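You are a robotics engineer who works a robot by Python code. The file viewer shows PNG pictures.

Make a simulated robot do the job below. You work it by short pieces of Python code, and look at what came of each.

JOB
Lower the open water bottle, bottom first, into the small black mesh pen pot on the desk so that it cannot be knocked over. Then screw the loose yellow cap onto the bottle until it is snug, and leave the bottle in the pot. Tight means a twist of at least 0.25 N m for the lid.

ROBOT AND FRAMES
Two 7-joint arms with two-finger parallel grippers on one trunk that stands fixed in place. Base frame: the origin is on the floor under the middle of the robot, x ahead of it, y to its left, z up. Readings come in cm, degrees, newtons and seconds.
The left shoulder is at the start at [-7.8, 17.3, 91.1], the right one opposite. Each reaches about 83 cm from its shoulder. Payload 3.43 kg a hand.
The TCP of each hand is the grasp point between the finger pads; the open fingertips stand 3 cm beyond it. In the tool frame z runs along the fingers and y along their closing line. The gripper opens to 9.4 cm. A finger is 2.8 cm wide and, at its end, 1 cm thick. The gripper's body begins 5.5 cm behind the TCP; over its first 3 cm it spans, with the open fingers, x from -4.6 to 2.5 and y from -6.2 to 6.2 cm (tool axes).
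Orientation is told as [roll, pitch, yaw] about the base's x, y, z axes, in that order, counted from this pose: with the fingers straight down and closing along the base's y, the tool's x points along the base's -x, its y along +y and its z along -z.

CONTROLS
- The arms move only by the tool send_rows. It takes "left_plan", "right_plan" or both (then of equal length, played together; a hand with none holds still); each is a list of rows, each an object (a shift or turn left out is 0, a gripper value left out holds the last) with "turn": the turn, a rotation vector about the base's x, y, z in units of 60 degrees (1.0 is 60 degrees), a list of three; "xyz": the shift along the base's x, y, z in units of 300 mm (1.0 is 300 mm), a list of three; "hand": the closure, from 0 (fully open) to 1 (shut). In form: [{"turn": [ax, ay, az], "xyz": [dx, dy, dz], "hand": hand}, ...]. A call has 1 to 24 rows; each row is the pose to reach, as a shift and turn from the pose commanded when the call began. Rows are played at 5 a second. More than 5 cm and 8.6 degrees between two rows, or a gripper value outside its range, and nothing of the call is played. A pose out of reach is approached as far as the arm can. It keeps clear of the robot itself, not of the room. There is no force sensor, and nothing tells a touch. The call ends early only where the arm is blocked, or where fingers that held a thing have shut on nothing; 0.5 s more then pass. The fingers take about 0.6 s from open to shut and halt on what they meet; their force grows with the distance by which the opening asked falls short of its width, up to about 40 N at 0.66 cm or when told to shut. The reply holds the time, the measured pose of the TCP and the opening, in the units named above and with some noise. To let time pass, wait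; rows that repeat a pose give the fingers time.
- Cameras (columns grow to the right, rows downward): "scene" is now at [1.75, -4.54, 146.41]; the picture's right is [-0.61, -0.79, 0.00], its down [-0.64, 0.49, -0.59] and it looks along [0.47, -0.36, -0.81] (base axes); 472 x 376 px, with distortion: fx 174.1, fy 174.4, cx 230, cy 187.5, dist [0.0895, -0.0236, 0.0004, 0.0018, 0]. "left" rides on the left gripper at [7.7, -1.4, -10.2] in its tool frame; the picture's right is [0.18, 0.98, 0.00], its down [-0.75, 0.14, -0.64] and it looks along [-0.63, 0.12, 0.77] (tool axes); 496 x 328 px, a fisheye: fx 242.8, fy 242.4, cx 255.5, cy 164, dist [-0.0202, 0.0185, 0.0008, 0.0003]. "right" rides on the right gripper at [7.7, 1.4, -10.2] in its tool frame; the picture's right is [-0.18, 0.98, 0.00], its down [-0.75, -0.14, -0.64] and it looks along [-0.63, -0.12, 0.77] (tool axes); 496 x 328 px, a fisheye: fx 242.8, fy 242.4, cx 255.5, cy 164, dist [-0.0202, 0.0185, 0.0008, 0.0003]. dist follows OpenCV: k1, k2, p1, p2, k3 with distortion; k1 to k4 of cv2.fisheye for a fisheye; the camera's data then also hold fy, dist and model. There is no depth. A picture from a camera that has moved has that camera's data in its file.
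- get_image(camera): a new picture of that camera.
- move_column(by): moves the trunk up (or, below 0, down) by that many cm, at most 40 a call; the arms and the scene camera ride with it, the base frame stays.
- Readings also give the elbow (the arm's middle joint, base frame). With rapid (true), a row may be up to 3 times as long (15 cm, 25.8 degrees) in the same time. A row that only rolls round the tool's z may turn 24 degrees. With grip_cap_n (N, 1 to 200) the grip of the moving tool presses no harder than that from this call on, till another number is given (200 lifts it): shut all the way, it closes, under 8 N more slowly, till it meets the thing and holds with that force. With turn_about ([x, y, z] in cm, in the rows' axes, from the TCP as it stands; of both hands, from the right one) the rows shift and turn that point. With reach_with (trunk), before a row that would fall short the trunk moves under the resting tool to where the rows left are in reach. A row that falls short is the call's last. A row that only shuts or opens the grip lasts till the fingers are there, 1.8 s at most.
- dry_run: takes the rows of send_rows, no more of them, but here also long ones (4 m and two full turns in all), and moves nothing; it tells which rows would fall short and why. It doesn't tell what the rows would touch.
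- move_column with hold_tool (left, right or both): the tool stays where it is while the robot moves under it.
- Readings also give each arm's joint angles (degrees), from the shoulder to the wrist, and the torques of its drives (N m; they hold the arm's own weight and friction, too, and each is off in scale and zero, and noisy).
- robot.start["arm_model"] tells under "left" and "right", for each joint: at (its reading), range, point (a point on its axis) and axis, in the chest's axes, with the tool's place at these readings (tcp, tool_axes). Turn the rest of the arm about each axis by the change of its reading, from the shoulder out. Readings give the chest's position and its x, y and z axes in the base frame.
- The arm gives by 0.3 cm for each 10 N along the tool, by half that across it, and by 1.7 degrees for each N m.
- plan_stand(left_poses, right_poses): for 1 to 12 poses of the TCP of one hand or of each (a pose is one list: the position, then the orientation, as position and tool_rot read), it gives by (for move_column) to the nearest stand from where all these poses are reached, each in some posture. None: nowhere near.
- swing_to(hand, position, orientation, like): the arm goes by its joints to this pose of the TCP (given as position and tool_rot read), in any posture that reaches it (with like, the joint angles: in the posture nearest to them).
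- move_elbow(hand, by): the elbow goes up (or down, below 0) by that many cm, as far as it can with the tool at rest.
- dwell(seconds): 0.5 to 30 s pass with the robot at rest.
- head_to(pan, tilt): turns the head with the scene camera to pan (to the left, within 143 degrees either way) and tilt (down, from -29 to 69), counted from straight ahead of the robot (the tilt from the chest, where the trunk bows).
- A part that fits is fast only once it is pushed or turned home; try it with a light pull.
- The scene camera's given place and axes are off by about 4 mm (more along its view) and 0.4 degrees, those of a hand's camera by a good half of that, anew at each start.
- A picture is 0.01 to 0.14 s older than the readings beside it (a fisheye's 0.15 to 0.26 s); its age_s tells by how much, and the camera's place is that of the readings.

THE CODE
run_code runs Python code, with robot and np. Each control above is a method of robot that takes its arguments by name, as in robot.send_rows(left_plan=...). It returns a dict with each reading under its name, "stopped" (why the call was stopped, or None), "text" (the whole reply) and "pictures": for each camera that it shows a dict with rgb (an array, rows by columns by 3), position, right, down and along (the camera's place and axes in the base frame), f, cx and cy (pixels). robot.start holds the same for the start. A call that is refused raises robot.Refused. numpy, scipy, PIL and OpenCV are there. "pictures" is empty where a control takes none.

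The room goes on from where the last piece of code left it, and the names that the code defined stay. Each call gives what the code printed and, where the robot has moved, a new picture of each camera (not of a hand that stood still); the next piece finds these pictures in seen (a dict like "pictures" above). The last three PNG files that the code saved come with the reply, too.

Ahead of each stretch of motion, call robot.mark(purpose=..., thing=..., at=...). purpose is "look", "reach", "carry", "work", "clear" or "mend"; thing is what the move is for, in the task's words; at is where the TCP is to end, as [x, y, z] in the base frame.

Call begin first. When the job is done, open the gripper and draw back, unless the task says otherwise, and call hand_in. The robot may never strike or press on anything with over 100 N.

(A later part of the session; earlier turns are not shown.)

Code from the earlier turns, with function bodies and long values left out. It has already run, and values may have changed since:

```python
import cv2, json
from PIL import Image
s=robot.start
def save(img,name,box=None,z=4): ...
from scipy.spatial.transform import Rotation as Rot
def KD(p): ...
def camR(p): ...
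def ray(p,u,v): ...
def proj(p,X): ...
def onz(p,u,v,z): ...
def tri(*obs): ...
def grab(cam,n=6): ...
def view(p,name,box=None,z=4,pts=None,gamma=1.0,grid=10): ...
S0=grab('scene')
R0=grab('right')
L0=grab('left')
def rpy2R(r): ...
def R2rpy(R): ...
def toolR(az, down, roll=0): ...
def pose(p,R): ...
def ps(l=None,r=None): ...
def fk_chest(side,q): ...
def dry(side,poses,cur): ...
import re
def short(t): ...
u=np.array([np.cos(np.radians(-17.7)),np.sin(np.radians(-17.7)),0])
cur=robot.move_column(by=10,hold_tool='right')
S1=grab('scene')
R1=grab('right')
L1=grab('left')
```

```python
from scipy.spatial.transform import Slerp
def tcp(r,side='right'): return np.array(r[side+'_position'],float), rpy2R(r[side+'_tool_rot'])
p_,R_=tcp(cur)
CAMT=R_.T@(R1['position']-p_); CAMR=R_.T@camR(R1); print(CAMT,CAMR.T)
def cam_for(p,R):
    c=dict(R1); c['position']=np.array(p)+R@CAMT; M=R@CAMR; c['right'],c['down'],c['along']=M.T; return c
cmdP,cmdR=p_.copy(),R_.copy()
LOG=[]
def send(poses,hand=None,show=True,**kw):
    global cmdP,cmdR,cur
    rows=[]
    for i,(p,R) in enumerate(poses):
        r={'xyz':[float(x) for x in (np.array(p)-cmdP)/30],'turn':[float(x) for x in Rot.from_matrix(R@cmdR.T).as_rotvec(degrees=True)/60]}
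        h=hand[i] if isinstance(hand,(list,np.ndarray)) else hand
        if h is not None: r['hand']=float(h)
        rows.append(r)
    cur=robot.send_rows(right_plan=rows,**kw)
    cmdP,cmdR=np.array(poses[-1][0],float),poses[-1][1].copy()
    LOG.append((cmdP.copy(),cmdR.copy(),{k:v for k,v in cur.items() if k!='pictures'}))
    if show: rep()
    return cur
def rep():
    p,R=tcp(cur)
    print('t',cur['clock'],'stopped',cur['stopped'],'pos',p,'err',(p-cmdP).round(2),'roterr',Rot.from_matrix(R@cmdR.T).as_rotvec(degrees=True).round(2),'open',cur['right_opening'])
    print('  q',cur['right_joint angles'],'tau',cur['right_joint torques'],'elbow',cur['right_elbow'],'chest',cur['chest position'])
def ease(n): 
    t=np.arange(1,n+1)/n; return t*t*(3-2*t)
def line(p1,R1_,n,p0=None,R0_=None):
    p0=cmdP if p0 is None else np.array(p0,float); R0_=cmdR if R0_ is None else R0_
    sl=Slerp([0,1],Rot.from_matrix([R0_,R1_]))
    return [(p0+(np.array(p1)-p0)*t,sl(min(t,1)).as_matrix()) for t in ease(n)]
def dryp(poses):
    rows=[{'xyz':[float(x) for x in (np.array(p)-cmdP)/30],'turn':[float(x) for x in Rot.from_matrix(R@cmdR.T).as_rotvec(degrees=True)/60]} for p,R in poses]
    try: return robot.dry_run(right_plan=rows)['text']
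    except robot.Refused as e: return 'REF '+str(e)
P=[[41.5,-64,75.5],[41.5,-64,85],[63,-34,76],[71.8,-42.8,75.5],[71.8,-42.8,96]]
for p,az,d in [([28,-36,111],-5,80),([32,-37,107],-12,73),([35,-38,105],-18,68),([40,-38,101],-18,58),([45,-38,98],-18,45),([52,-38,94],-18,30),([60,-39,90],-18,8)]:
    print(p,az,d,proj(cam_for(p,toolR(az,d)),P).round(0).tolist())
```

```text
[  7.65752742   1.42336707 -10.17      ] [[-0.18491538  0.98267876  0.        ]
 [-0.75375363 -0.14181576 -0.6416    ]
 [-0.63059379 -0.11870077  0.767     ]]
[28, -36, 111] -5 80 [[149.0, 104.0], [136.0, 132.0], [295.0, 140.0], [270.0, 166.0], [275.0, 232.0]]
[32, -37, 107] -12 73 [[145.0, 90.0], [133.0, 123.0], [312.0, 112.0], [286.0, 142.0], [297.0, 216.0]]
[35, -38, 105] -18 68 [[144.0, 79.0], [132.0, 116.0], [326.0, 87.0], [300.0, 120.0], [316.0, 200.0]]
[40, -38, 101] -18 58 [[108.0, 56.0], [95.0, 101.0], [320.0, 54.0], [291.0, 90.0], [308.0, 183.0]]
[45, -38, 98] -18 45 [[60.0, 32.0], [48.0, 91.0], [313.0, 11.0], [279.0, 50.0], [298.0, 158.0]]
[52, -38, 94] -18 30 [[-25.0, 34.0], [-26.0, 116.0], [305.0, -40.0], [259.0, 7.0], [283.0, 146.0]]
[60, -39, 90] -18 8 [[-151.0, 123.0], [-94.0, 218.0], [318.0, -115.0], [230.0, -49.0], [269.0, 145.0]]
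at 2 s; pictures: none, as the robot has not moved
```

```python
robot.mark(purpose='reach',thing='open water bottle',at=[71.5,-42.7,88.5])
pl=line([40,-38,101],toolR(-18,57),9)
print(dryp(pl))
send(pl,0)
R2=grab('right');S2=grab('scene')
view(R2,'a.png',(60,10,360,210),5,gamma=.7,grid=20)
view(S2,'b.png',(170,90,310,220),9,gamma=.7)
```

```text
every row is in reach
t 4.5 stopped None pos [ 39.79 -37.92 101.27] err [-0.21  0.08  0.27] roterr [ 0.43 -0.04 -0.03] open 9.39
  q [20.1, 0.3, 4.9, 107.4, -29.9, 28.1, 17.2] tau [-2.6, -11.24, 2.47, -5.9, -0.16, -0.73, 0.08] elbow [2.26, -29.44, 130.26] chest [-8.45, 0.07, 101.39]
at 4 s; pictures: scene, right, a.png, b.png
```

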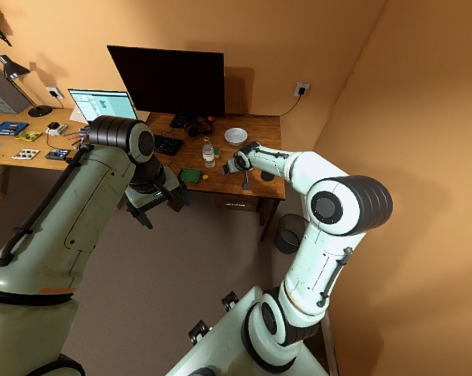

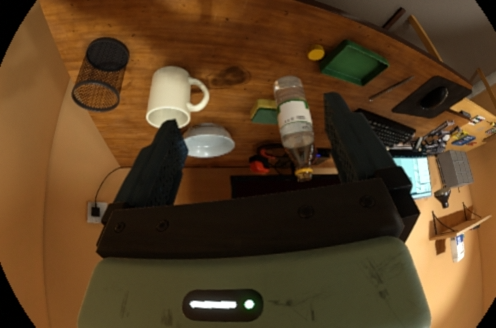

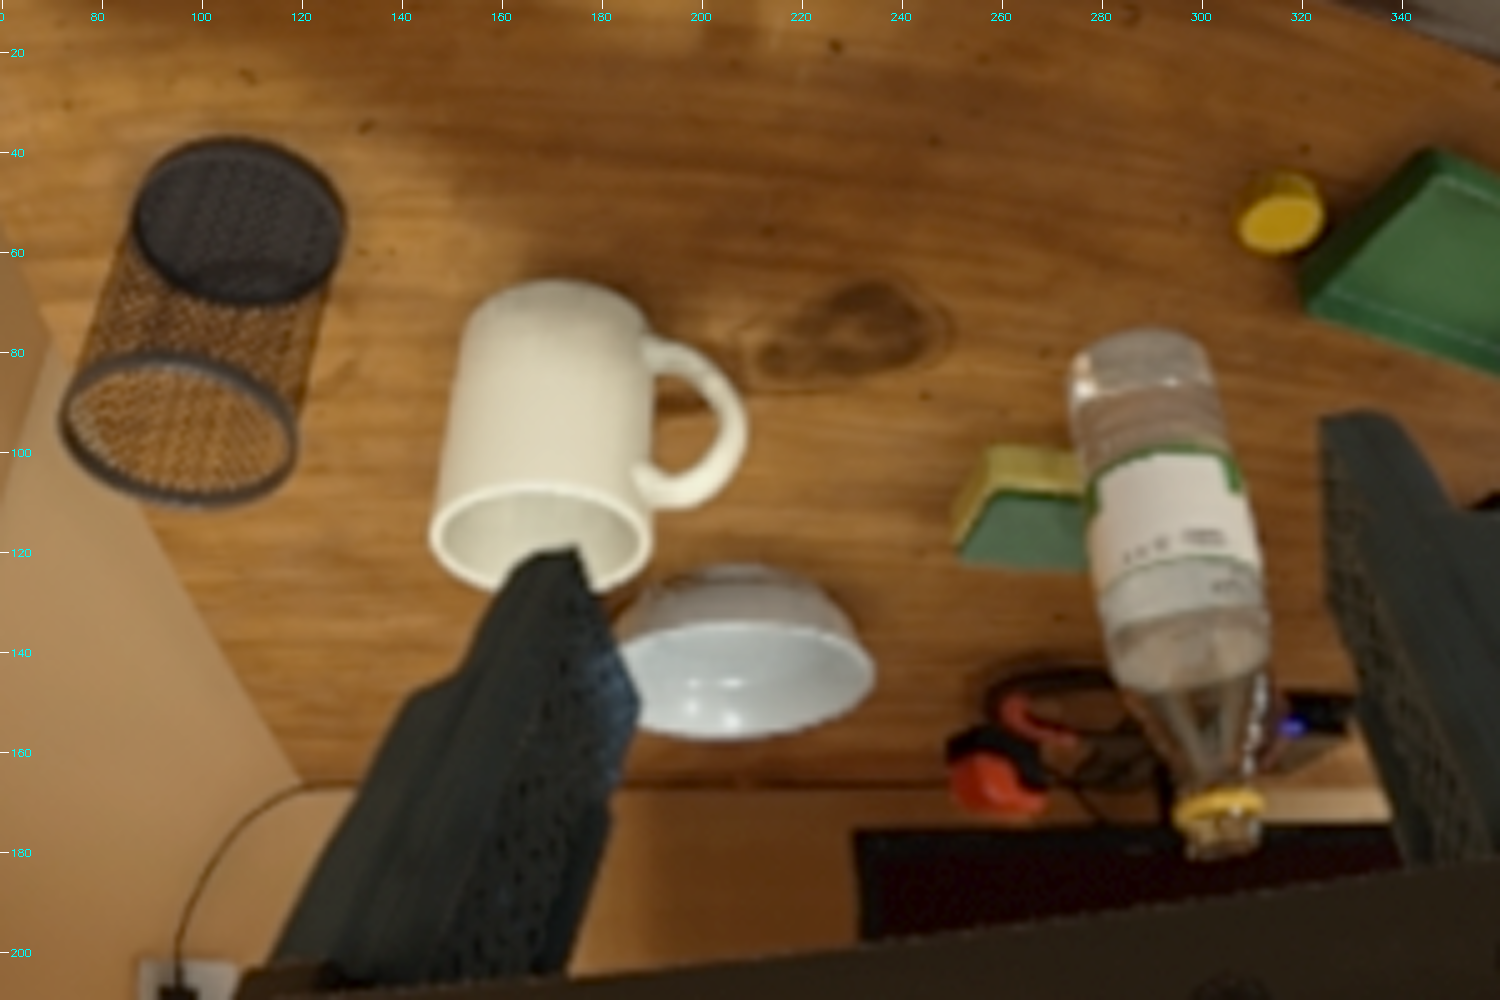

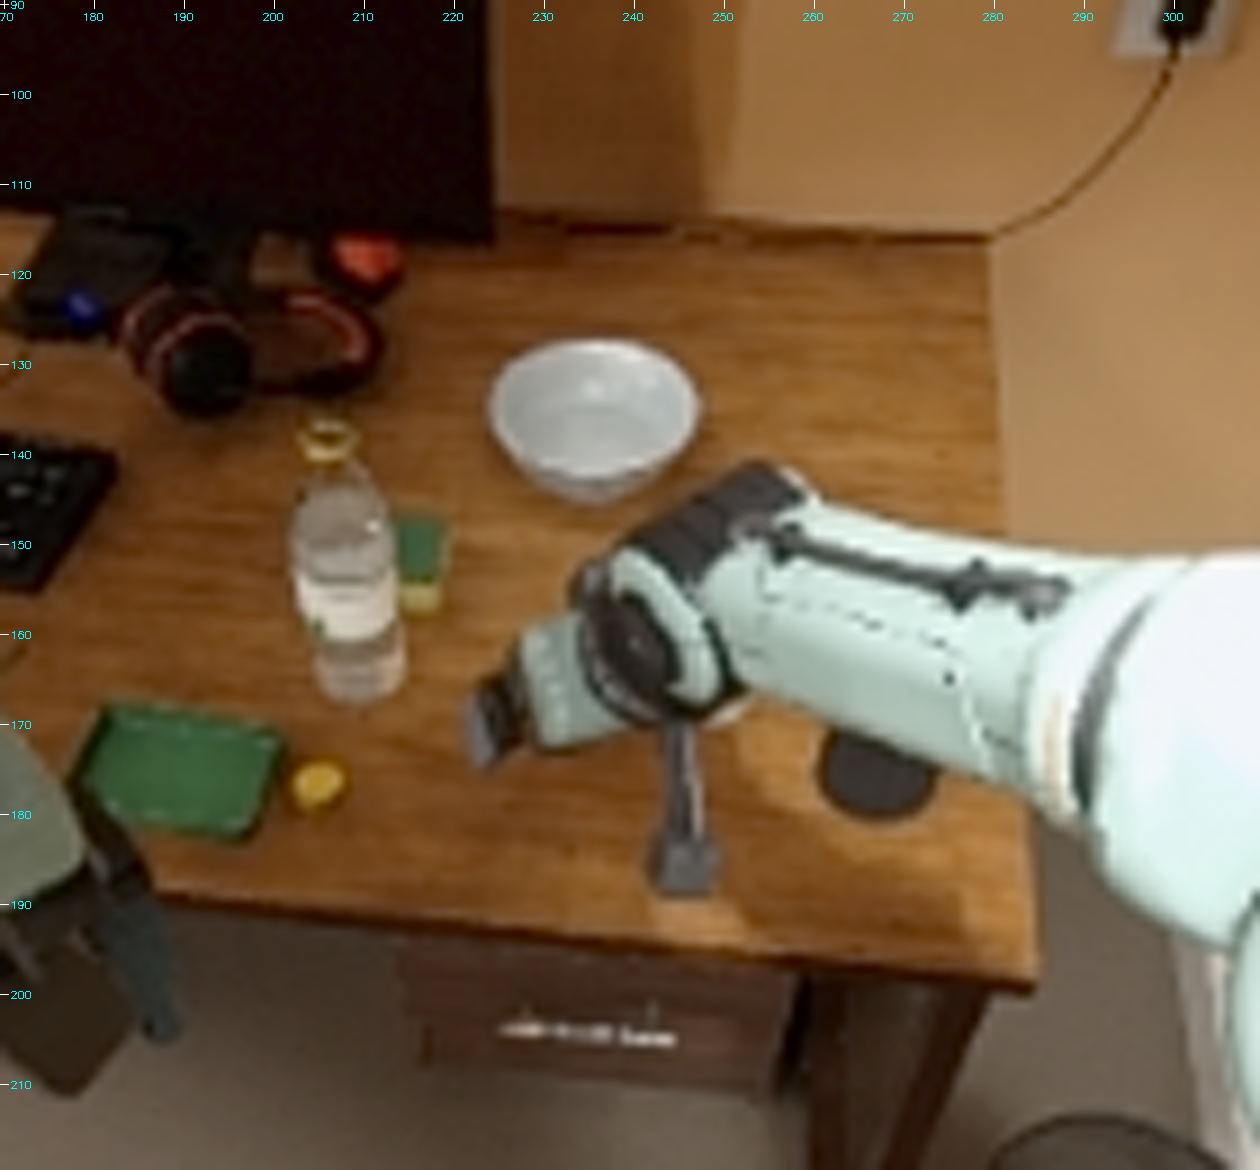

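```python
def ortho(p,z,x0=25,x1=85,y0=-80,y1=-20,res=.1):
    xs=np.arange(x0,x1,res);ys=np.arange(y0,y1,res)
    X,Y=np.meshgrid(xs,ys)
    uv=proj(p,np.c_[X.ravel(),Y.ravel(),np.full(X.size,z)]).astype(np.float32).reshape(*X.shape,2)
    return cv2.remap(p['rgb'],uv[...,0],uv[...,1],cv2.INTER_CUBIC)
def gam(i,g=.7): return (255*(i/255.)**g).astype(np.uint8)
O={k:ortho(v,75.3) for k,v in dict(R0=R0,R2=R2,L0=L0,L1=L1,S0=S0,S1=S1).items()}
Image.fromarray(gam(np.vstack([np.hstack([O['R0'],O['R2'],O['L0']]),np.hstack([O['L1'],O['S0'],O['S1']])]))).save('a.png')
print({k:v for k,v in R2.items() if k!='rgb'}); print({k:v for k,v in cam_for(cmdP,cmdR).items() if k!='rgb'})
```

```text
{'position': array([ 28.84, -33.06, 105.51]), 'right': array([0.4499, 0.8866, 0.1078]), 'down': array([ 0.2233, -0.2285,  0.9476]), 'along': array([ 0.8647, -0.4022, -0.3008]), 'f': 242.8, 'cx': 255.5, 'cy': 164.0, 'fy': 242.4, 'dist': array([-0.0202,  0.0185,  0.0008,  0.0003]), 'model': 'fisheye', 'age_s': 0.237}
{'position': array([ 29.06414173, -32.95010755, 105.35869133]), 'right': array([0.45115722, 0.88665973, 0.10071213]), 'down': array([ 0.22505026, -0.22223718,  0.94861469]), 'along': array([ 0.8635882 , -0.4054062 , -0.29981433]), 'f': 242.8, 'cx': 255.5, 'cy': 164.0, 'fy': 242.4, 'dist': array([-0.0202,  0.0185,  0.0008,  0.0003]), 'model': 'fisheye', 'age_s': 0.219}
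at 4 s; pictures: a.png
```

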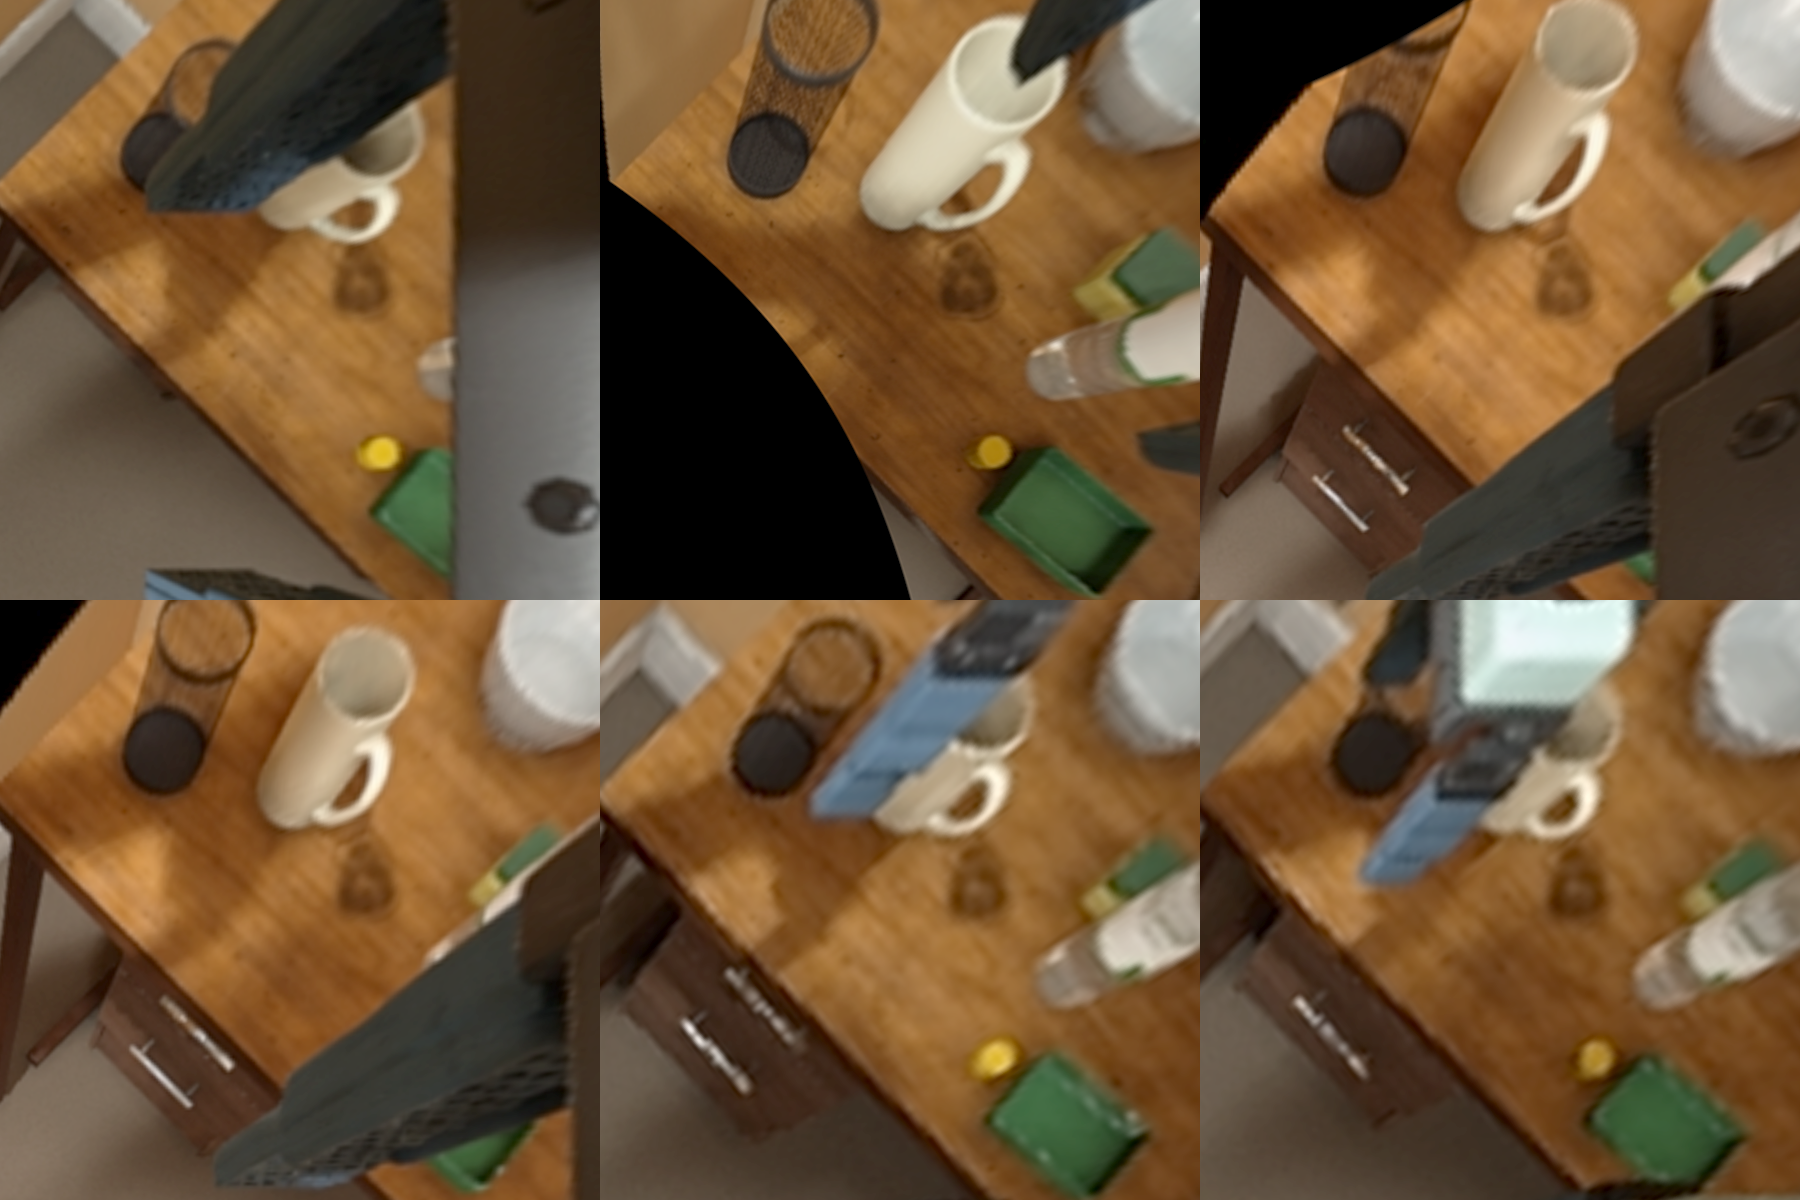

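```python
from scipy.optimize import least_squares
from scipy.ndimage import map_coordinates, gaussian_filter, gaussian_filter1d
V=dict(R0=R0,R2=R2,L0=L0,L1=L1,S0=S0,S2=S2)
def gray(i): return i.astype(float).mean(2)
def hp(i):
    g=np.log(gray(i)+8); return (gaussian_filter(g,1.2)-gaussian_filter(g,8)).astype(np.float32)
def match(ref,oth,xy,z,half=3.,srch=1.8):
    a=hp(ortho(ref,z,xy[0]-half-2,xy[0]+half+2-1e-6,xy[1]-half-2,xy[1]+half+2-1e-6))[20:-20,20:-20]
    H=half+srch
    b=hp(ortho(oth,z,xy[0]-H-2,xy[0]+H+2-1e-6,xy[1]-H-2,xy[1]+H+2-1e-6))[20:-20,20:-20]
    m=cv2.matchTemplate(b,a,cv2.TM_CCOEFF_NORMED); j,i=np.unravel_index(m.argmax(),m.shape)
    if min(i,j)==0 or i==m.shape[1]-1 or j==m.shape[0]-1: return None,0,None
    di=.5*(m[j,i-1]-m[j,i+1])/(m[j,i-1]-2*m[j,i]+m[j,i+1]); dj=.5*(m[j-1,i]-m[j+1,i])/(m[j-1,i]-2*m[j,i]+m[j+1,i])
    sh=np.array([(i+di)*.1-srch,(j+dj)*.1-srch])
    return proj(oth,[xy[0]+sh[0],xy[1]+sh[1],z])[0],float(m.max()),sh
for xy in [(61.8,-51.5),(49.2,-44.5),(38.5,-57),(44,-56.5),(33,-60),(53,-37),(57,-42),(68,-52),(47,-73.5),(67,-60),(44,-50)]:
    print(xy,[(k,)+tuple(np.round(x,2).tolist() if x is not None else None for x in match(R2,V[k],xy,75.8)[1:]) for k in V if k!='R2'])
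def circ(c,r,n=60,a0=0,a1=360):
    t=np.radians(np.linspace(a0,a1,n,endpoint=False)); return np.c_[c[0]+r*np.cos(t),c[1]+r*np.sin(t),np.full(n,c[2])]
def fitcirc(p,c,r,kind,w=.8,n=72,img=None,it=4,sel=None):
    g=gray(p['rgb']) if img is None else img
    c=np.array(c,float)
    for k in range(it):
        t=np.linspace(0,2*np.pi,n,endpoint=False); rr=r+np.linspace(-w,w,41)
        X=np.stack([c[0]+np.outer(np.cos(t),rr),c[1]+np.outer(np.sin(t),rr),np.full((n,41),c[2])],-1)
        uv=proj(p,X.reshape(-1,3)); pr=map_coordinates(g,[uv[:,1],uv[:,0]],order=3,mode='nearest').reshape(n,41)
        sc={'dark':-pr,'bright':pr,'up':np.gradient(pr,axis=1),'down':-np.gradient(pr,axis=1)}[kind]
        i=sc.argmax(1); ok=(i>0)&(i<40); Q=X[np.arange(n),i]
        if sel is not None: ok&=np.array([sel(q) for q in proj(p,Q)])
        Q=Q[ok]
        f=least_squares(lambda x:np.hypot(Q[:,0]-x[0],Q[:,1]-x[1])-x[2],[c[0],c[1],r],loss='cauchy',f_scale=.08)
        c[:2]=f.x[:2]; r=f.x[2]; w=max(w*.7,.35)
    good=abs(f.fun)<max(.06,3*np.median(abs(f.fun)))
    return c.round(2),round(r,2),proj(p,Q[good]),round(float(np.median(abs(f.fun))),3)
CO={}
for k,uv in dict(R2=(95.5,95.5),L1=(21.5,82.5),S0=(274,151.5)).items():
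    f=fitcirc(V[k],onz(V[k],*uv,85.5),3.9,'dark'); CO['potrim',k]=f[2]; print('potrim',k,f[0],f[1],len(f[2]),f[3])
for k,uv in dict(R2=(107.5,54),L1=(42.5,69),L0=(19,84),S0=(270.5,163.9)).items():
    f=fitcirc(V[k],onz(V[k],*uv,76),4,'up',img=V[k]['rgb'][...,0].astype(float)); CO['potbase',k]=f[2]; print('potbase',k,f[0],f[1],len(f[2]),f[3])
for k,uv in dict(R2=(168,117.5),L1=(42,126),L0=(20.5,147.5)).items():
    f=fitcirc(V[k],onz(V[k],*uv,85.5),3.9,'bright'); CO['mugrim',k]=f[2]; print('mugrim',k,f[0],f[1],len(f[2]),f[3])
for k,uv in dict(R2=(316,54),R0=(284.7,175),S0=(203.1,164.8),S2=(204.8,176.3)).items():
    f=fitcirc(V[k],onz(V[k],*uv,77.3),1.5,'down',w=.6); CO['cap',k]=f[2]; print('cap',k,f[0],f[1],len(f[2]),f[3])
```

```text
(61.8, -51.5) [('R0', 0.96, [-0.62, -0.14]), ('L0', 0.97, [-0.35, 0.52]), ('L1', 0.97, [-0.08, 0.15]), ('S0', 0.93, [1.02, 0.48]), ('S2', 0, None)]
(49.2, -44.5) [('R0', 0.51, [-0.8, -0.26]), ('L0', 0.47, [-0.56, 0.38]), ('L1', 0.49, [-0.36, 0.17]), ('S0', 0, None), ('S2', 0.45, [0.45, 0.58])]
(38.5, -57) [('R0', 0, None), ('L0', 0.63, [-0.63, -0.06]), ('L1', 0.58, [-0.6, -0.39]), ('S0', 0.56, [-0.18, -0.4]), ('S2', 0.57, [0.25, -0.3])]
(44, -56.5) [('R0', 0.72, [1.03, 1.11]), ('L0', 0.87, [-0.42, 0.14]), ('L1', 0.82, [-0.31, -0.2]), ('S0', 0.67, [0.13, -0.16]), ('S2', 0.85, [0.32, -0.11])]
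(33, -60) [('R0', 0.46, [-0.87, -0.72]), ('L0', 0.45, [0.93, 1.26]), ('L1', 0.55, [-0.61, -0.42]), ('S0', 0.38, [1.63, 1.37]), ('S2', 0.42, [1.37, 1.11])]
(53, -37) [('R0', 0.83, [-0.83, 0.02]), ('L0', 0.8, [-0.84, 0.64]), ('L1', 0.82, [-0.47, 0.46]), ('S0', 0.79, [0.47, 1.24]), ('S2', 0.8, [0.29, 1.01])]
(57, -42) [('R0', 0.93, [-0.69, -0.08]), ('L0', 0.92, [-0.43, 0.69]), ('L1', 0.93, [-0.18, 0.37]), ('S0', 0.82, [0.79, 0.88]), ('S2', 0.52, [0.78, 0.92])]
(68, -52) [('R0', 0.43, [-0.83, -0.17]), ('L0', 0.94, [-0.42, 0.63]), ('L1', 0.93, [-0.05, 0.17]), ('S0', 0.85, [1.2, 0.56]), ('S2', 0.68, [1.4, 0.53])]
(47, -73.5) [('R0', 0.16, [-1.21, -1.48]), ('L0', 0.15, [-0.82, -0.7]), ('L1', 0.75, [-1.14, -0.52]), ('S0', 0.1, [-0.43, 0.62]), ('S2', 0.15, [-0.89, -0.94])]
(67, -60) [('R0', 0, None), ('L0', 0, None), ('L1', 0.36, [-0.2, -0.43]), ('S0', 0.94, [-1.52, 1.68]), ('S2', 0, None)]
(44, -50) [('R0', 0.31, [-1.2, -0.59]), ('L0', 0.3, [-0.32, -0.13]), ('L1', 0.29, [-1.08, -0.4]), ('S0', 0.35, [-0.2, -0.24]), ('S2', 0, None)]
potrim R2 [ 40.73 -62.23  85.5 ] 3.62 63 0.035
potrim L1 [ 40.76 -63.12  85.5 ] 3.79 67 0.018
potrim S0 [ 41.46 -63.3   85.5 ] 3.84 62 0.067
potbase R2 [ 41.5  -63.72  76.  ] 4.22 68 0.138
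potbase L1 [ 40.95 -63.78  76.  ] 4.05 39 0.04
potbase L0 [ 40.85 -63.25  76.  ] 3.92 38 0.033
potbase S0 [ 41.86 -64.02  76.  ] 4.37 61 0.073
mugrim R2 [ 53.08 -59.19  85.5 ] 3.5 54 0.019
mugrim L1 [ 53.62 -59.52  85.5 ] 3.63 56 0.037
mugrim L0 [ 53.3  -58.86  85.5 ] 3.6 66 0.054
cap R2 [ 62.04 -34.75  77.3 ] 1.44 66 0.034
cap R0 [ 61.34 -34.72  77.3 ] 1.46 67 0.035
cap S0 [ 62.94 -33.41  77.3 ] 1.51 67 0.072
cap S2 [ 63.05 -33.51  77.3 ] 1.51 57 0.026
at 4 s; pictures: none, as the robot has not moved
```

```python
r=robot.get_image(camera='right'); print(r['text'],r['taken'])
R2b=grab('right')
def shift(a,b,box):
    A=gray(a['rgb'])[box[1]:box[3],box[0]:box[2]].astype(np.float32);B=gray(b['rgb'])[box[1]:box[3],box[0]:box[2]].astype(np.float32)
    w=np.eye(2,3,dtype=np.float32); cc,w=cv2.findTransformECC(A,B,w,cv2.MOTION_TRANSLATION); return w[:,2].round(2),round(cc,3)
print(shift(R2,R2b,(140,20,320,110)),shift(R2,seen['right'],(140,20,320,110)),R2['position'],R2b['position'],R2b['along'])
for i in range(5):
    q=robot.get_image(camera='right')['pictures']['right']; print(q['age_s'],q['position'],q['along'],shift(R2,q,(140,20,320,110)))
print(cur['pictures'].keys())
```

```text
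taken 
(array([0., 0.], dtype=float32), 1.0) (array([0., 0.], dtype=float32), 1.0) [ 28.84 -33.06 105.51] [ 28.84 -33.06 105.51] [ 0.8647 -0.4022 -0.3008]
0.237 [ 28.84 -33.06 105.51] [ 0.8647 -0.4022 -0.3008] (array([-0., -0.], dtype=float32), 1.0)
0.237 [ 28.84 -33.06 105.51] [ 0.8647 -0.4022 -0.3008] (array([ 0., -0.], dtype=float32), 1.0)
0.237 [ 28.84 -33.06 105.51] [ 0.8647 -0.4022 -0.3008] (array([ 0., -0.], dtype=float32), 1.0)
0.237 [ 28.84 -33.06 105.51] [ 0.8647 -0.4022 -0.3008] (array([-0.,  0.], dtype=float32), 1.0)
0.237 [ 28.84 -33.06 105.51] [ 0.8647 -0.4022 -0.3008] (array([0., 0.], dtype=float32), 1.0)
dict_keys([])
at 4 s; pictures: none, as the robot has not moved
```

```python
cur=robot.dwell(seconds=0.5); rep()
R2b=grab('right'); S2=grab('scene')
print(shift(R2,R2b,(140,20,320,110)),R2b['position'],R2b['along'])
L1b=grab('left'); print(shift(L1,L1b,(20,60,100,190)),L1['position'],L1b['position'],L1['along'],L1b['along'])
```

```text
t 5.0 stopped None pos [ 39.78 -37.9  101.28] err [-0.22  0.1   0.28] roterr [ 0.32 -0.1   0.02] open 9.39
  q [20.1, 0.3, 4.9, 107.4, -30.0, 28.1, 17.2] tau [-2.61, -11.43, 2.63, -6.05, -0.07, -0.61, -0.01] elbow [2.26, -29.44, 130.26] chest [-8.46, 0.07, 101.39]
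(array([-0.6 , -1.82], dtype=float32), 0.998) [ 28.82 -33.04 105.51] [ 0.865  -0.402  -0.3002]
(array([-0.37, -1.35], dtype=float32), 0.648) [ 21.44  -7.27 127.45] [ 21.47  -7.28 127.47] [ 0.6314  0.1168 -0.7666] [ 0.6315  0.1169 -0.7665]
at 5 s; pictures: scene
```

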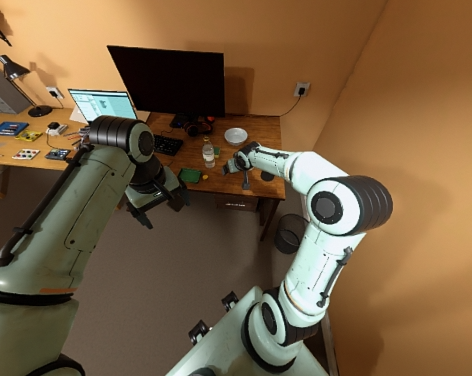

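```python
def grab(cam): return robot.get_image(camera=cam)['pictures'][cam]
R2=R2b; V=dict(R0=R0,R1=R1,R2=R2,L0=L0,L1=L1,S0=S0,S1=S1)
PO={}
for xy,ks in [((61.8,-51.5),'R0 R1 L0 L1 S0 S1'),((49.2,-44.5),'R0 R1 L0 L1'),((38.5,-57),'L0 L1'),((53,-37),'R0 R1 L0 L1'),((57,-42),'R0 R1 L0 L1 S0'),((33,-60),'R0 L1')]:
    PO[xy,'R2']=proj(R2,[*xy,75.6])[0]; o=[]
    for k in ks.split():
        uv,m,sh=match(R2,V[k],xy,75.6); o.append((k,round(m,2),None if sh is None else sh.round(2).tolist()))
        if uv is not None and m>.4: PO[xy,k]=uv
    print(xy,o)
CO={}
for k,uv in dict(R2=(95,93.7),L1=(21.5,82.5),S0=(274,151.5)).items():
    f=fitcirc(V[k],onz(V[k],*uv,85),3.9,'dark'); CO['potrim',k]=f[2]; print('potrim',k,f[0],f[1],len(f[2]),f[3])
for k,uv in dict(R2=(167.5,115.7),L1=(42,126),L0=(20.5,147.5)).items():
    f=fitcirc(V[k],onz(V[k],*uv,85),3.7,'bright'); CO['mugrim',k]=f[2]; print('mugrim',k,f[0],f[1],len(f[2]),f[3])
for k,uv in dict(R2=(315.5,52.2),R0=(284.7,175),R1=(284.7,175),S0=(203.1,164.8),S1=(204.8,176.3)).items():
    f=fitcirc(V[k],onz(V[k],*uv,77),1.5,'down',w=.6); CO['cap',k]=f[2]; print('cap',k,f[0],f[1],len(f[2]),f[3])
for k,uv in dict(R2=(107,52),L1=(42.5,69),L0=(19,84),S0=(270.5,163.9)).items():
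    f=fitcirc(V[k],onz(V[k],*uv,75.7),4,'up',img=V[k]['rgb'][...,0].astype(float));CO['potbase',k]=f[2]; print('potbase',k,f[0],f[1],len(f[2]),f[3])
def corr(p,e):
    c=dict(p); M=camR(p); M=Rot.from_matrix(M).as_matrix()
    c['position']=p['position']+M@e[:3]; M=M@Rot.from_rotvec(e[3:6],degrees=True).as_matrix(); c['right'],c['down'],c['along']=M.T; return c
def rays(p,uv):
    K,D=KD(p); pt=np.array(uv,float).reshape(-1,1,2)
    n=(cv2.fisheye.undistortPoints(pt,K,D) if p['model']=='fisheye' else cv2.undistortPointsIter(pt,K,D,None,None,(3,50,1e-9)))[:,0]
    return np.c_[n,np.ones(len(n))]@camR(p).T
def cres(p,uv,c):
    d=rays(p,uv); X=p['position']+d*((c[2]-p['position'][2])/d[:,2])[:,None]
    v=X[:,:2]-c[:2]; r=np.linalg.norm(v,axis=1); Y=X.copy(); Y[:,:2]=c[:2]+v/r[:,None]*c[3]
    return np.sign(r-c[3])*np.linalg.norm(proj(p,Y)-uv,axis=1)
CI=dict(potrim=[41,-63.5,85,3.8],mugrim=[54,-60,85,3.6],cap=[62,-34.8,77,1.5],potbase=[41,-63.5,75.7,4])
def BA():
    pk=sorted({k[0] for k in PO}); ck=sorted({k[0] for k in CO}); vk=list(V)
    x0=np.r_[np.zeros(18),np.zeros(6*len(vk)),75.5,np.ravel(pk),np.ravel([CI[c] for c in ck])]
    def un(x):
        E=dict(zip('RLS',x[:18].reshape(3,6))); n=18+6*len(vk); e=x[18:n].reshape(-1,6); z=x[n]
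        P=dict(zip(pk,x[n+1:n+1+2*len(pk)].reshape(-1,2))); Cc=dict(zip(ck,x[n+1+2*len(pk):].reshape(-1,4))); return E,e,z,P,Cc
    def res(x):
        E,e,z,P,Cc=un(x); W={k:corr(V[k],E[k[0]]+e[i]) for i,k in enumerate(vk)}
        r=[E['R']/[.18,.18,.25,.18,.18,.18],E['L']/[.18,.18,.25,.18,.18,.18],E['S']/[.35,.35,.5,.35,.35,.35],(e/[.03,.03,.03,.06,.06,.06]).ravel()]
        for (xy,k),uv in PO.items(): r.append((proj(W[k],[*P[xy],z])[0]-uv)/.35)
        for (c,k),uv in CO.items(): r.append(cres(W[k],uv,Cc[c])/(.4 if c=='potbase' else .15)/np.sqrt(len(uv)))
        r.append((Cc['potrim'][:2]-Cc['potbase'][:2])/.02); r.append([(Cc['potbase'][2]-z-.25)/.1])
        return np.concatenate(r)
    f=least_squares(res,x0,loss='soft_l1',f_scale=2); E,e,z,P,Cc=un(f.x); sd=un(np.sqrt(np.diag(np.linalg.inv(f.jac.T@f.jac))))
    print('cost',f.cost,'z',z,sd[2]); print({k:v.round(2).tolist() for k,v in E.items()},sd[0]['R'].round(2)); print({k:(v.round(2).tolist(),sd[4][k].round(2).tolist()) for k,v in Cc.items()}); print(dict(zip(vk,e.round(2).tolist())))
    return E,z,Cc
E,zd,Cc=BA()
```

```text
(61.8, -51.5) [('R0', 0.96, [-0.08, -0.31]), ('R1', 0.95, [-0.03, -0.31]), ('L0', 0.98, [0.21, 0.2]), ('L1', 0.97, [0.45, -0.14]), ('S0', 0.92, [1.56, 0.25]), ('S1', 0.9, [1.59, 0.22])]
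(49.2, -44.5) [('R0', 0.45, [-0.33, -0.3]), ('R1', 0, None), ('L0', 0.42, [-0.09, 0.21]), ('L1', 0, None)]
(38.5, -57) [('L0', 0.49, [-0.17, -0.1]), ('L1', 0.42, [-0.23, -0.38])]
(53, -37) [('R0', 0, None), ('R1', 0, None), ('L0', 0, None), ('L1', 0, None)]
(57, -42) [('R0', 0.93, [-0.16, -0.23]), ('R1', 0.93, [-0.12, -0.2]), ('L0', 0.94, [0.07, 0.4]), ('L1', 0.93, [0.27, 0.13]), ('S0', 0.82, [1.26, 0.64])]
(33, -60) [('R0', 0.52, [0.42, 0.49]), ('L1', 0.57, [0.7, 0.7])]
potrim R2 [ 40.78 -63.01  85.  ] 3.72 61 0.034
potrim L1 [ 40.99 -63.79  85.  ] 3.84 67 0.019
potrim S0 [ 41.78 -63.78  85.  ] 3.88 62 0.067
mugrim R2 [ 53.35 -59.67  85.  ] 3.57 57 0.02
mugrim L1 [ 54.   -60.14  85.  ] 3.68 56 0.036
mugrim L0 [ 53.8  -59.67  85.  ] 3.66 66 0.054
cap R2 [ 61.76 -34.6   77.  ] 1.45 66 0.018
cap R0 [ 61.62 -34.73  77.  ] 1.47 67 0.035
cap R1 [ 61.76 -34.74  77.  ] 1.46 61 0.026
cap S0 [ 63.2  -33.54  77.  ] 1.52 67 0.084
cap S1 [ 63.27 -33.62  77.  ] 1.54 58 0.036
potbase R2 [ 41.04 -63.68  75.7 ] 3.95 40 0.031
potbase L1 [ 41.05 -64.1   75.7 ] 4.06 40 0.042
potbase L0 [ 40.98 -63.65  75.7 ] 3.94 39 0.037
potbase S0 [ 42.03 -64.27  75.7 ] 4.39 61 0.071
cost 51.07758982072245 z 74.91590545012497 0.28723856237739626
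{'R': [0.02, 0.03, -0.31, -0.11, 0.19, -0.09], 'L': [0.02, -0.02, 0.09, -0.08, 0.05, 0.11], 'S': [0.2, 0.06, 0.58, -0.23, 0.33, 0.24]} [0.16 0.15 0.15 0.13 0.14 0.13]
{'cap': ([63.09, -34.46, 75.83, 1.51], [0.37, 0.21, 0.36, 0.03]), 'mugrim': ([54.62, -60.98, 84.03, 3.77], [0.29, 0.39, 0.29, 0.04]), 'potbase': ([41.28, -64.41, 75.13, 4.11], [0.17, 0.36, 0.3, 0.09]), 'potrim': ([41.28, -64.41, 84.16, 3.89], [0.17, 0.36, 0.26, 0.04])}
{'R0': [0.0, 0.01, -0.01, -0.03, 0.01, -0.0], 'R1': [0.0, -0.0, 0.0, 0.01, 0.01, -0.0], 'R2': [-0.0, -0.0, 0.0, 0.0, -0.0, -0.01], 'L0': [-0.0, 0.0, -0.0, -0.02, -0.02, -0.01], 'L1': [0.0, -0.0, 0.0, 0.01, 0.03, 0.02], 'S0': [0.0, 0.0, 0.0, -0.0, 0.01, 0.01], 'S1': [0.0, 0.0, 0.0, -0.0, 0.0, 0.0]}
at 5 s; pictures: none, as the robot has not moved
```

```python
for k in list(PO):
    if k[0] not in[(61.8,-51.5),(57,-42)]: del PO[k]
def blob(p,uv,w=3):
    g=np.log(gray(p['rgb'])+8); g=gaussian_filter(g,.7)-gaussian_filter(g,2)
    us=uv[0]+np.arange(-w,w,.1);vs=uv[1]+np.arange(-w,w,.1);U,W=np.meshgrid(us,vs)
    a=map_coordinates(g,[W,U],order=3); j,i=np.unravel_index(a.argmin(),a.shape); return np.array([us[i],vs[j]]),-a.min()
for uv in[(132.5,33),(108.5,23),(226.3,17.2),(246,35.7),(320,37),(212.5,53.7),(72.5,29)]:
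    b,a=blob(R2,uv); X=onz(corr(R2,E['R']),*b,zd); key=(round(X[0],1),round(X[1],1)); o=[]
    PO[key,'R2']=b
    for k in('R0','R1','L0','L1'):
        q=proj(corr(V[k],E[k[0]]),X)[0]; b2,a2=blob(V[k],q,2.5); o.append((k,(b2-q).round(1).tolist(),round(a2,3)))
        if a2>.035 and np.abs(b2-q).max()<2: PO[key,k]=b2
    print(key,round(a,3),o)
E,zd,Cc=BA()
W={k:corr(V[k],E[k[0]]) for k in V}
print('ring',tri((W['S0'],204.1,122),(W['L0'],72,235.5),(W['R2'],303,169.8),(W['S1'],205.7,138.6)))
view(W['R2'],'a.png',(255,30,345,190),8,gamma=.7)
view(W['R2'],'b.png',(60,25,140,115),12,gamma=.7,pts=np.vstack([circ(Cc['potrim'],Cc['potrim'][3]),circ(Cc['potbase'],Cc['potbase'][3])]))
```

```text
(np.float64(41.8), np.float64(-57.9)) 0.21 [('R0', [0.1, -0.3], np.float64(0.104)), ('R1', [-0.1, 0.0], np.float64(0.124)), ('L0', [0.3, 0.2], np.float64(0.114)), ('L1', [-0.1, 0.2], np.float64(0.126))]
(np.float64(37.5), np.float64(-58.9)) 0.152 [('R0', [-0.5, -0.2], np.float64(0.143)), ('R1', [-0.3, 0.2], np.float64(0.122)), ('L0', [0.0, -0.1], np.float64(0.075)), ('L1', [-0.2, 0.0], np.float64(0.084))]
(np.float64(48.8), np.float64(-44.4)) 0.264 [('R0', [-0.4, -0.3], np.float64(0.14)), ('R1', [-0.3, 0.2], np.float64(0.129)), ('L0', [0.0, 0.2], np.float64(0.097)), ('L1', [-0.4, 0.5], np.float64(0.096))]
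(np.float64(54.1), np.float64(-43.8)) 0.137 [('R0', [-0.5, 0.1], np.float64(0.083)), ('R1', [-0.6, -0.2], np.float64(0.099)), ('L0', [0.3, 0.0], np.float64(0.063)), ('L1', [-0.2, 0.3], np.float64(0.07))]
(np.float64(60.6), np.float64(-32.7)) 0.151 [('R0', [-2.5, 1.3], np.float64(0.064)), ('R1', [-0.1, 0.0], np.float64(0.071)), ('L0', [2.4, -2.5], np.float64(0.041)), ('L1', [2.4, 2.4], np.float64(0.019))]
(np.float64(54.6), np.float64(-50.8)) 0.143 [('R0', [0.0, 0.0], np.float64(0.068)), ('R1', [0.2, 0.1], np.float64(0.066)), ('L0', [0.6, 0.1], np.float64(0.069)), ('L1', [0.1, 0.2], np.float64(0.063))]
(np.float64(33.5), np.float64(-64.1)) 0.126 [('R0', [-0.6, -0.4], np.float64(0.078)), ('R1', [-0.5, -0.4], np.float64(0.119)), ('L0', [0.1, -0.3], np.float64(0.045)), ('L1', [-0.4, -0.5], np.float64(0.055))]
cost 17.424333228684983 z 74.74379656292341 0.25817284644809646
{'R': [0.01, 0.09, -0.25, -0.08, 0.14, -0.1], 'L': [0.04, -0.07, 0.04, -0.1, 0.05, 0.06], 'S': [0.22, 0.06, 0.48, -0.21, 0.35, 0.23]} [0.15 0.15 0.14 0.13 0.12 0.13]
{'cap': ([63.17, -34.55, 75.79, 1.52], [0.34, 0.17, 0.35, 0.03]), 'mugrim': ([54.7, -61.12, 83.99, 3.78], [0.25, 0.33, 0.28, 0.04]), 'potbase': ([41.36, -64.63, 74.98, 4.12], [0.16, 0.29, 0.27, 0.09]), 'potrim': ([41.36, -64.63, 84.07, 3.91], [0.15, 0.29, 0.25, 0.04])}
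{'R0': [0.0, 0.01, -0.0, -0.03, 0.01, 0.01], 'R1': [0.0, -0.0, -0.0, 0.0, 0.0, 0.0], 'R2': [-0.0, -0.0, 0.0, 0.02, -0.0, -0.02], 'L0': [-0.0, 0.0, -0.0, -0.01, -0.03, -0.0], 'L1': [0.0, -0.0, 0.0, 0.0, 0.03, 0.01], 'S0': [0.0, 0.0, 0.0, -0.01, 0.01, 0.01], 'S1': [0.0, 0.0, 0.0, -0.0, 0.0, 0.0]}
ring (array([ 70.95, -42.99,  94.33]), [0.02, 0.19, 0.14, 0.16])
at 5 s; pictures: a.png, b.png
```

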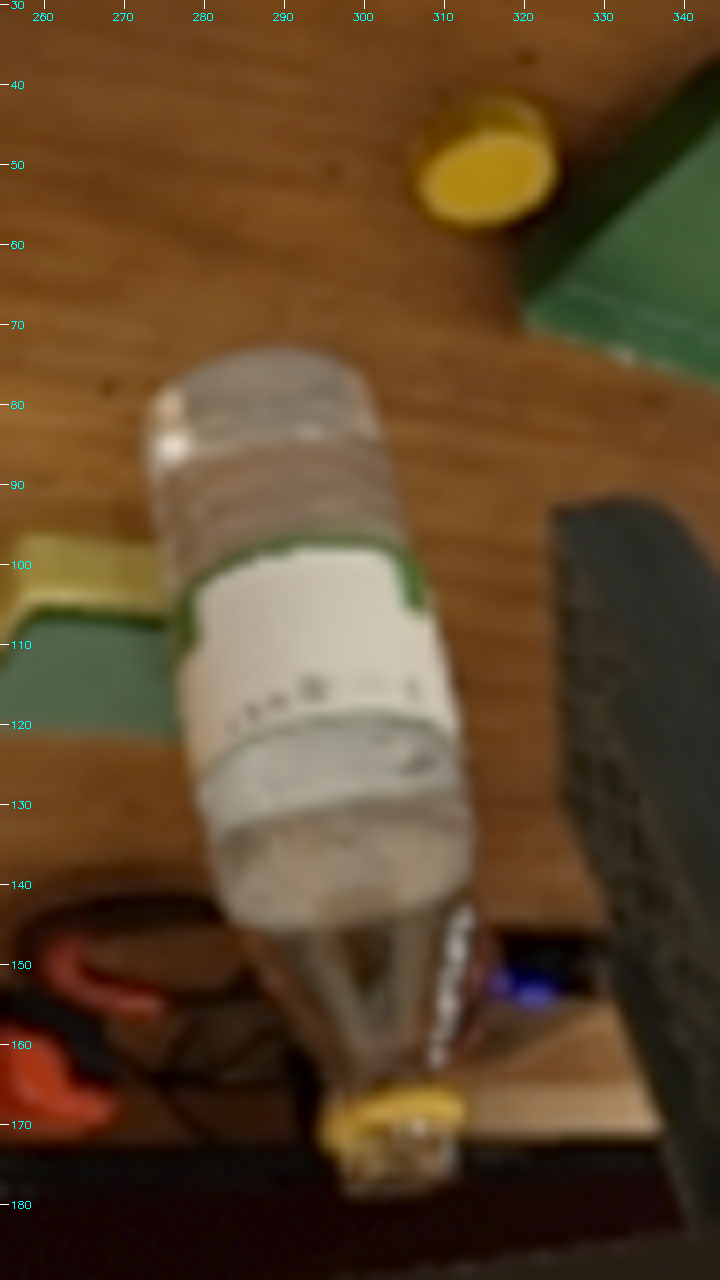

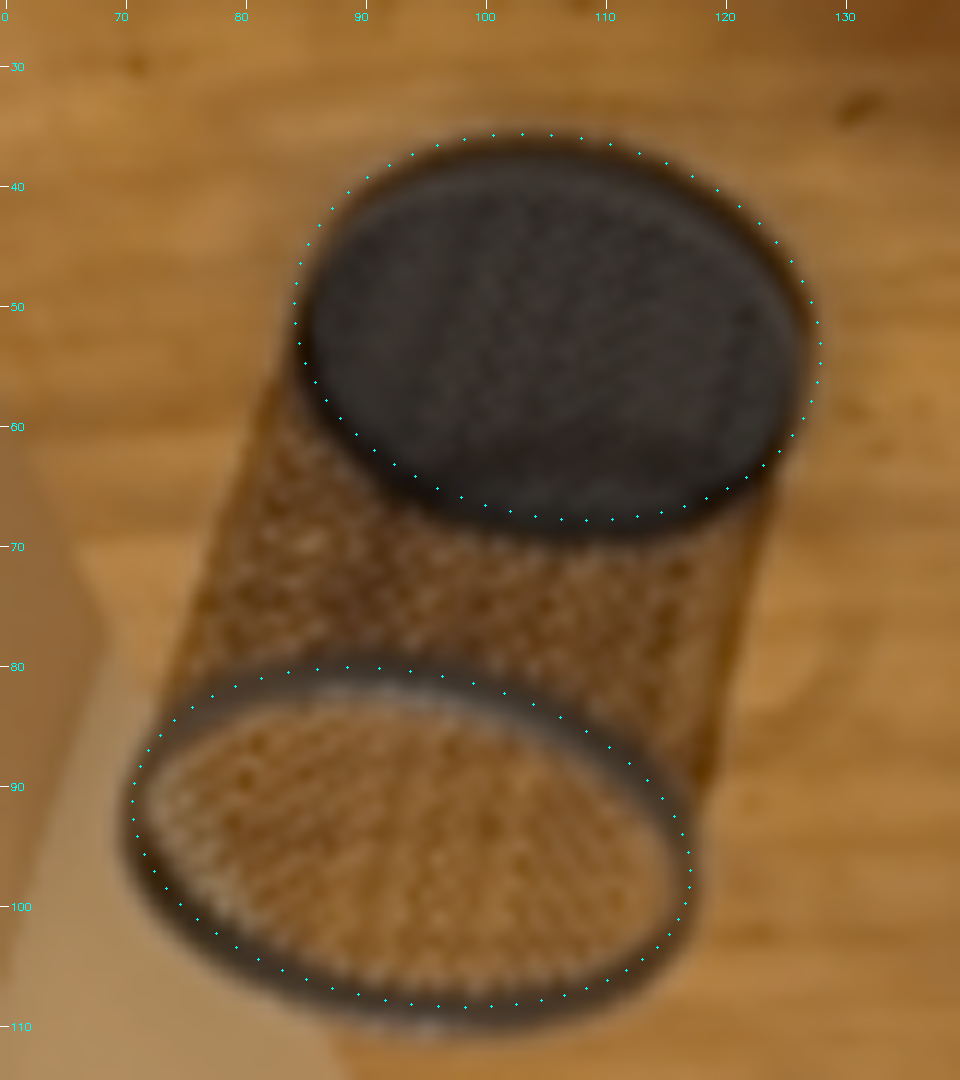

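```python
B=np.array([71.0,-43.0])
def sil(p,u,v,B):
    o,d=ray(p,u,v); t=(B-o[:2])@d[:2]/(d[:2]@d[:2]); X=o+t*d; n=np.array([-d[1],d[0]])/np.hypot(*d[:2]); return round((X[:2]-B)@n,2),round(X[2],2)
def oncyl(p,u,v,B,r):
    o,d=ray(p,u,v); a=d[:2]@d[:2]; b=2*(o[:2]-B)@d[:2]; c=(o[:2]-B)@(o[:2]-B)-r*r
    t=(-b-np.sqrt(b*b-4*a*c))/(2*a); return (o+t*d).round(2)
for uv in[(272.8,84),(302,81),(276,108),(308,104),(279.3,128),(313,124),(281.5,139),(314.5,137),(295,170.5),(312.7,168),(297.3,178),(311.5,176)]: print(uv,sil(W['R2'],*uv,B))
for uv in[(288,73),(292,97),(297,131)]: print(uv,oncyl(W['R2'],*uv,B,3.1))
def bez(P,t):
    P=[np.array(p,float) for p in P]
    while len(P)>1: P=[a+(b-a)*t for a,b in zip(P[:-1],P[1:])]
    return P[0]
def dirv(az): return np.array([np.cos(np.radians(az)),np.sin(np.radians(az)),0])
G=np.array([71.0,-43.0,87.6])
for d in(5,8,10,12): print(d,[dryp([(G+k*dirv(-18),toolR(-18,d))])[:90] for k in(0,.7,1.2)])
```

```text
(272.8, 84) (np.float64(-3.01), np.float64(74.58))
(302, 81) (np.float64(3.32), np.float64(75.3))
(276, 108) (np.float64(-3.22), np.float64(80.74))
(308, 104) (np.float64(3.38), np.float64(81.21))
(279.3, 128) (np.float64(-3.23), np.float64(85.35))
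(313, 124) (np.float64(3.46), np.float64(85.82))
(281.5, 139) (np.float64(-3.14), np.float64(87.75))
(314.5, 137) (np.float64(3.21), np.float64(88.54))
(295, 170.5) (np.float64(-1.56), np.float64(94.34))
(312.7, 168) (np.float64(1.76), np.float64(94.44))
(297.3, 178) (np.float64(-1.35), np.float64(95.81))
(311.5, 176) (np.float64(1.29), np.float64(95.88))
(288, 73) [ 68.22 -41.62  74.57]
(292, 97) [ 68.11 -41.87  80.61]
(297, 131) [ 68.01 -42.2   87.93]
5 ['every row is in reach', 'every row is in reach', 'every row is in reach']
8 ['every row is in reach', 'every row is in reach', 'every row is in reach']
10 ['every row is in reach', 'every row is in reach', 'every row is in reach']
12 ['every row is in reach', 'every row is in reach', 'every row is in reach']
at 5 s; pictures: scene
```

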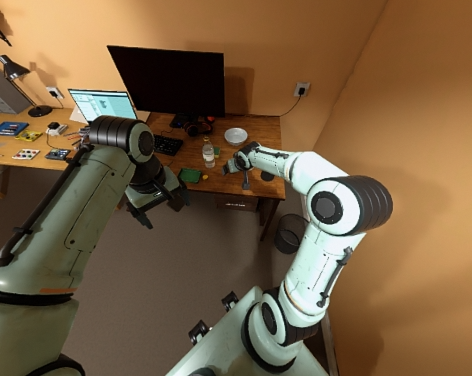

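```python
robot.mark(purpose='reach',thing='open water bottle',at=[71.0,-43.0,87.2])
pl=line([56,-38.5,91.5],toolR(-18,40),8); pl+=pl[-1:]
print(proj(cam_for(*pl[-1]),[[63.2,-34.5,76],[61.8,-51.5,75],[54.7,-61,84],[71,-43,95]]))
send(pl,0)
R3=grab('right')
view(corr(R3,E['R']),'a.png',(0,0,400,200),4,gamma=.7,grid=20,pts=np.vstack([circ([71,-43,z],r,30) for z,r in[(74.8,3.1),(80.6,3.25),(87.9,3.25),(94.3,1.6)]]+[circ(Cc['mugrim'],3.78),circ(Cc['cap'],1.5,20)]))
```

```text
[[302.94347003 -16.17089865]
 [156.46468846  32.02306997]
 [ 63.91057657 120.78013306]
 [278.7396353  187.45547423]]
t 7.6 stopped None pos [ 56.06 -38.56  91.6 ] err [ 0.06 -0.06  0.1 ] roterr [0.   0.21 0.12] open 9.39
  q [-13.2, 36.2, -41.7, 88.1, -73.4, -6.4, 77.5] tau [-5.12, -13.81, -1.06, -6.34, 0.1, -0.19, 0.06] elbow [18.79, -23.04, 121.61] chest [-8.32, -0.05, 101.49]
at 8 s; pictures: scene, right, a.png
```

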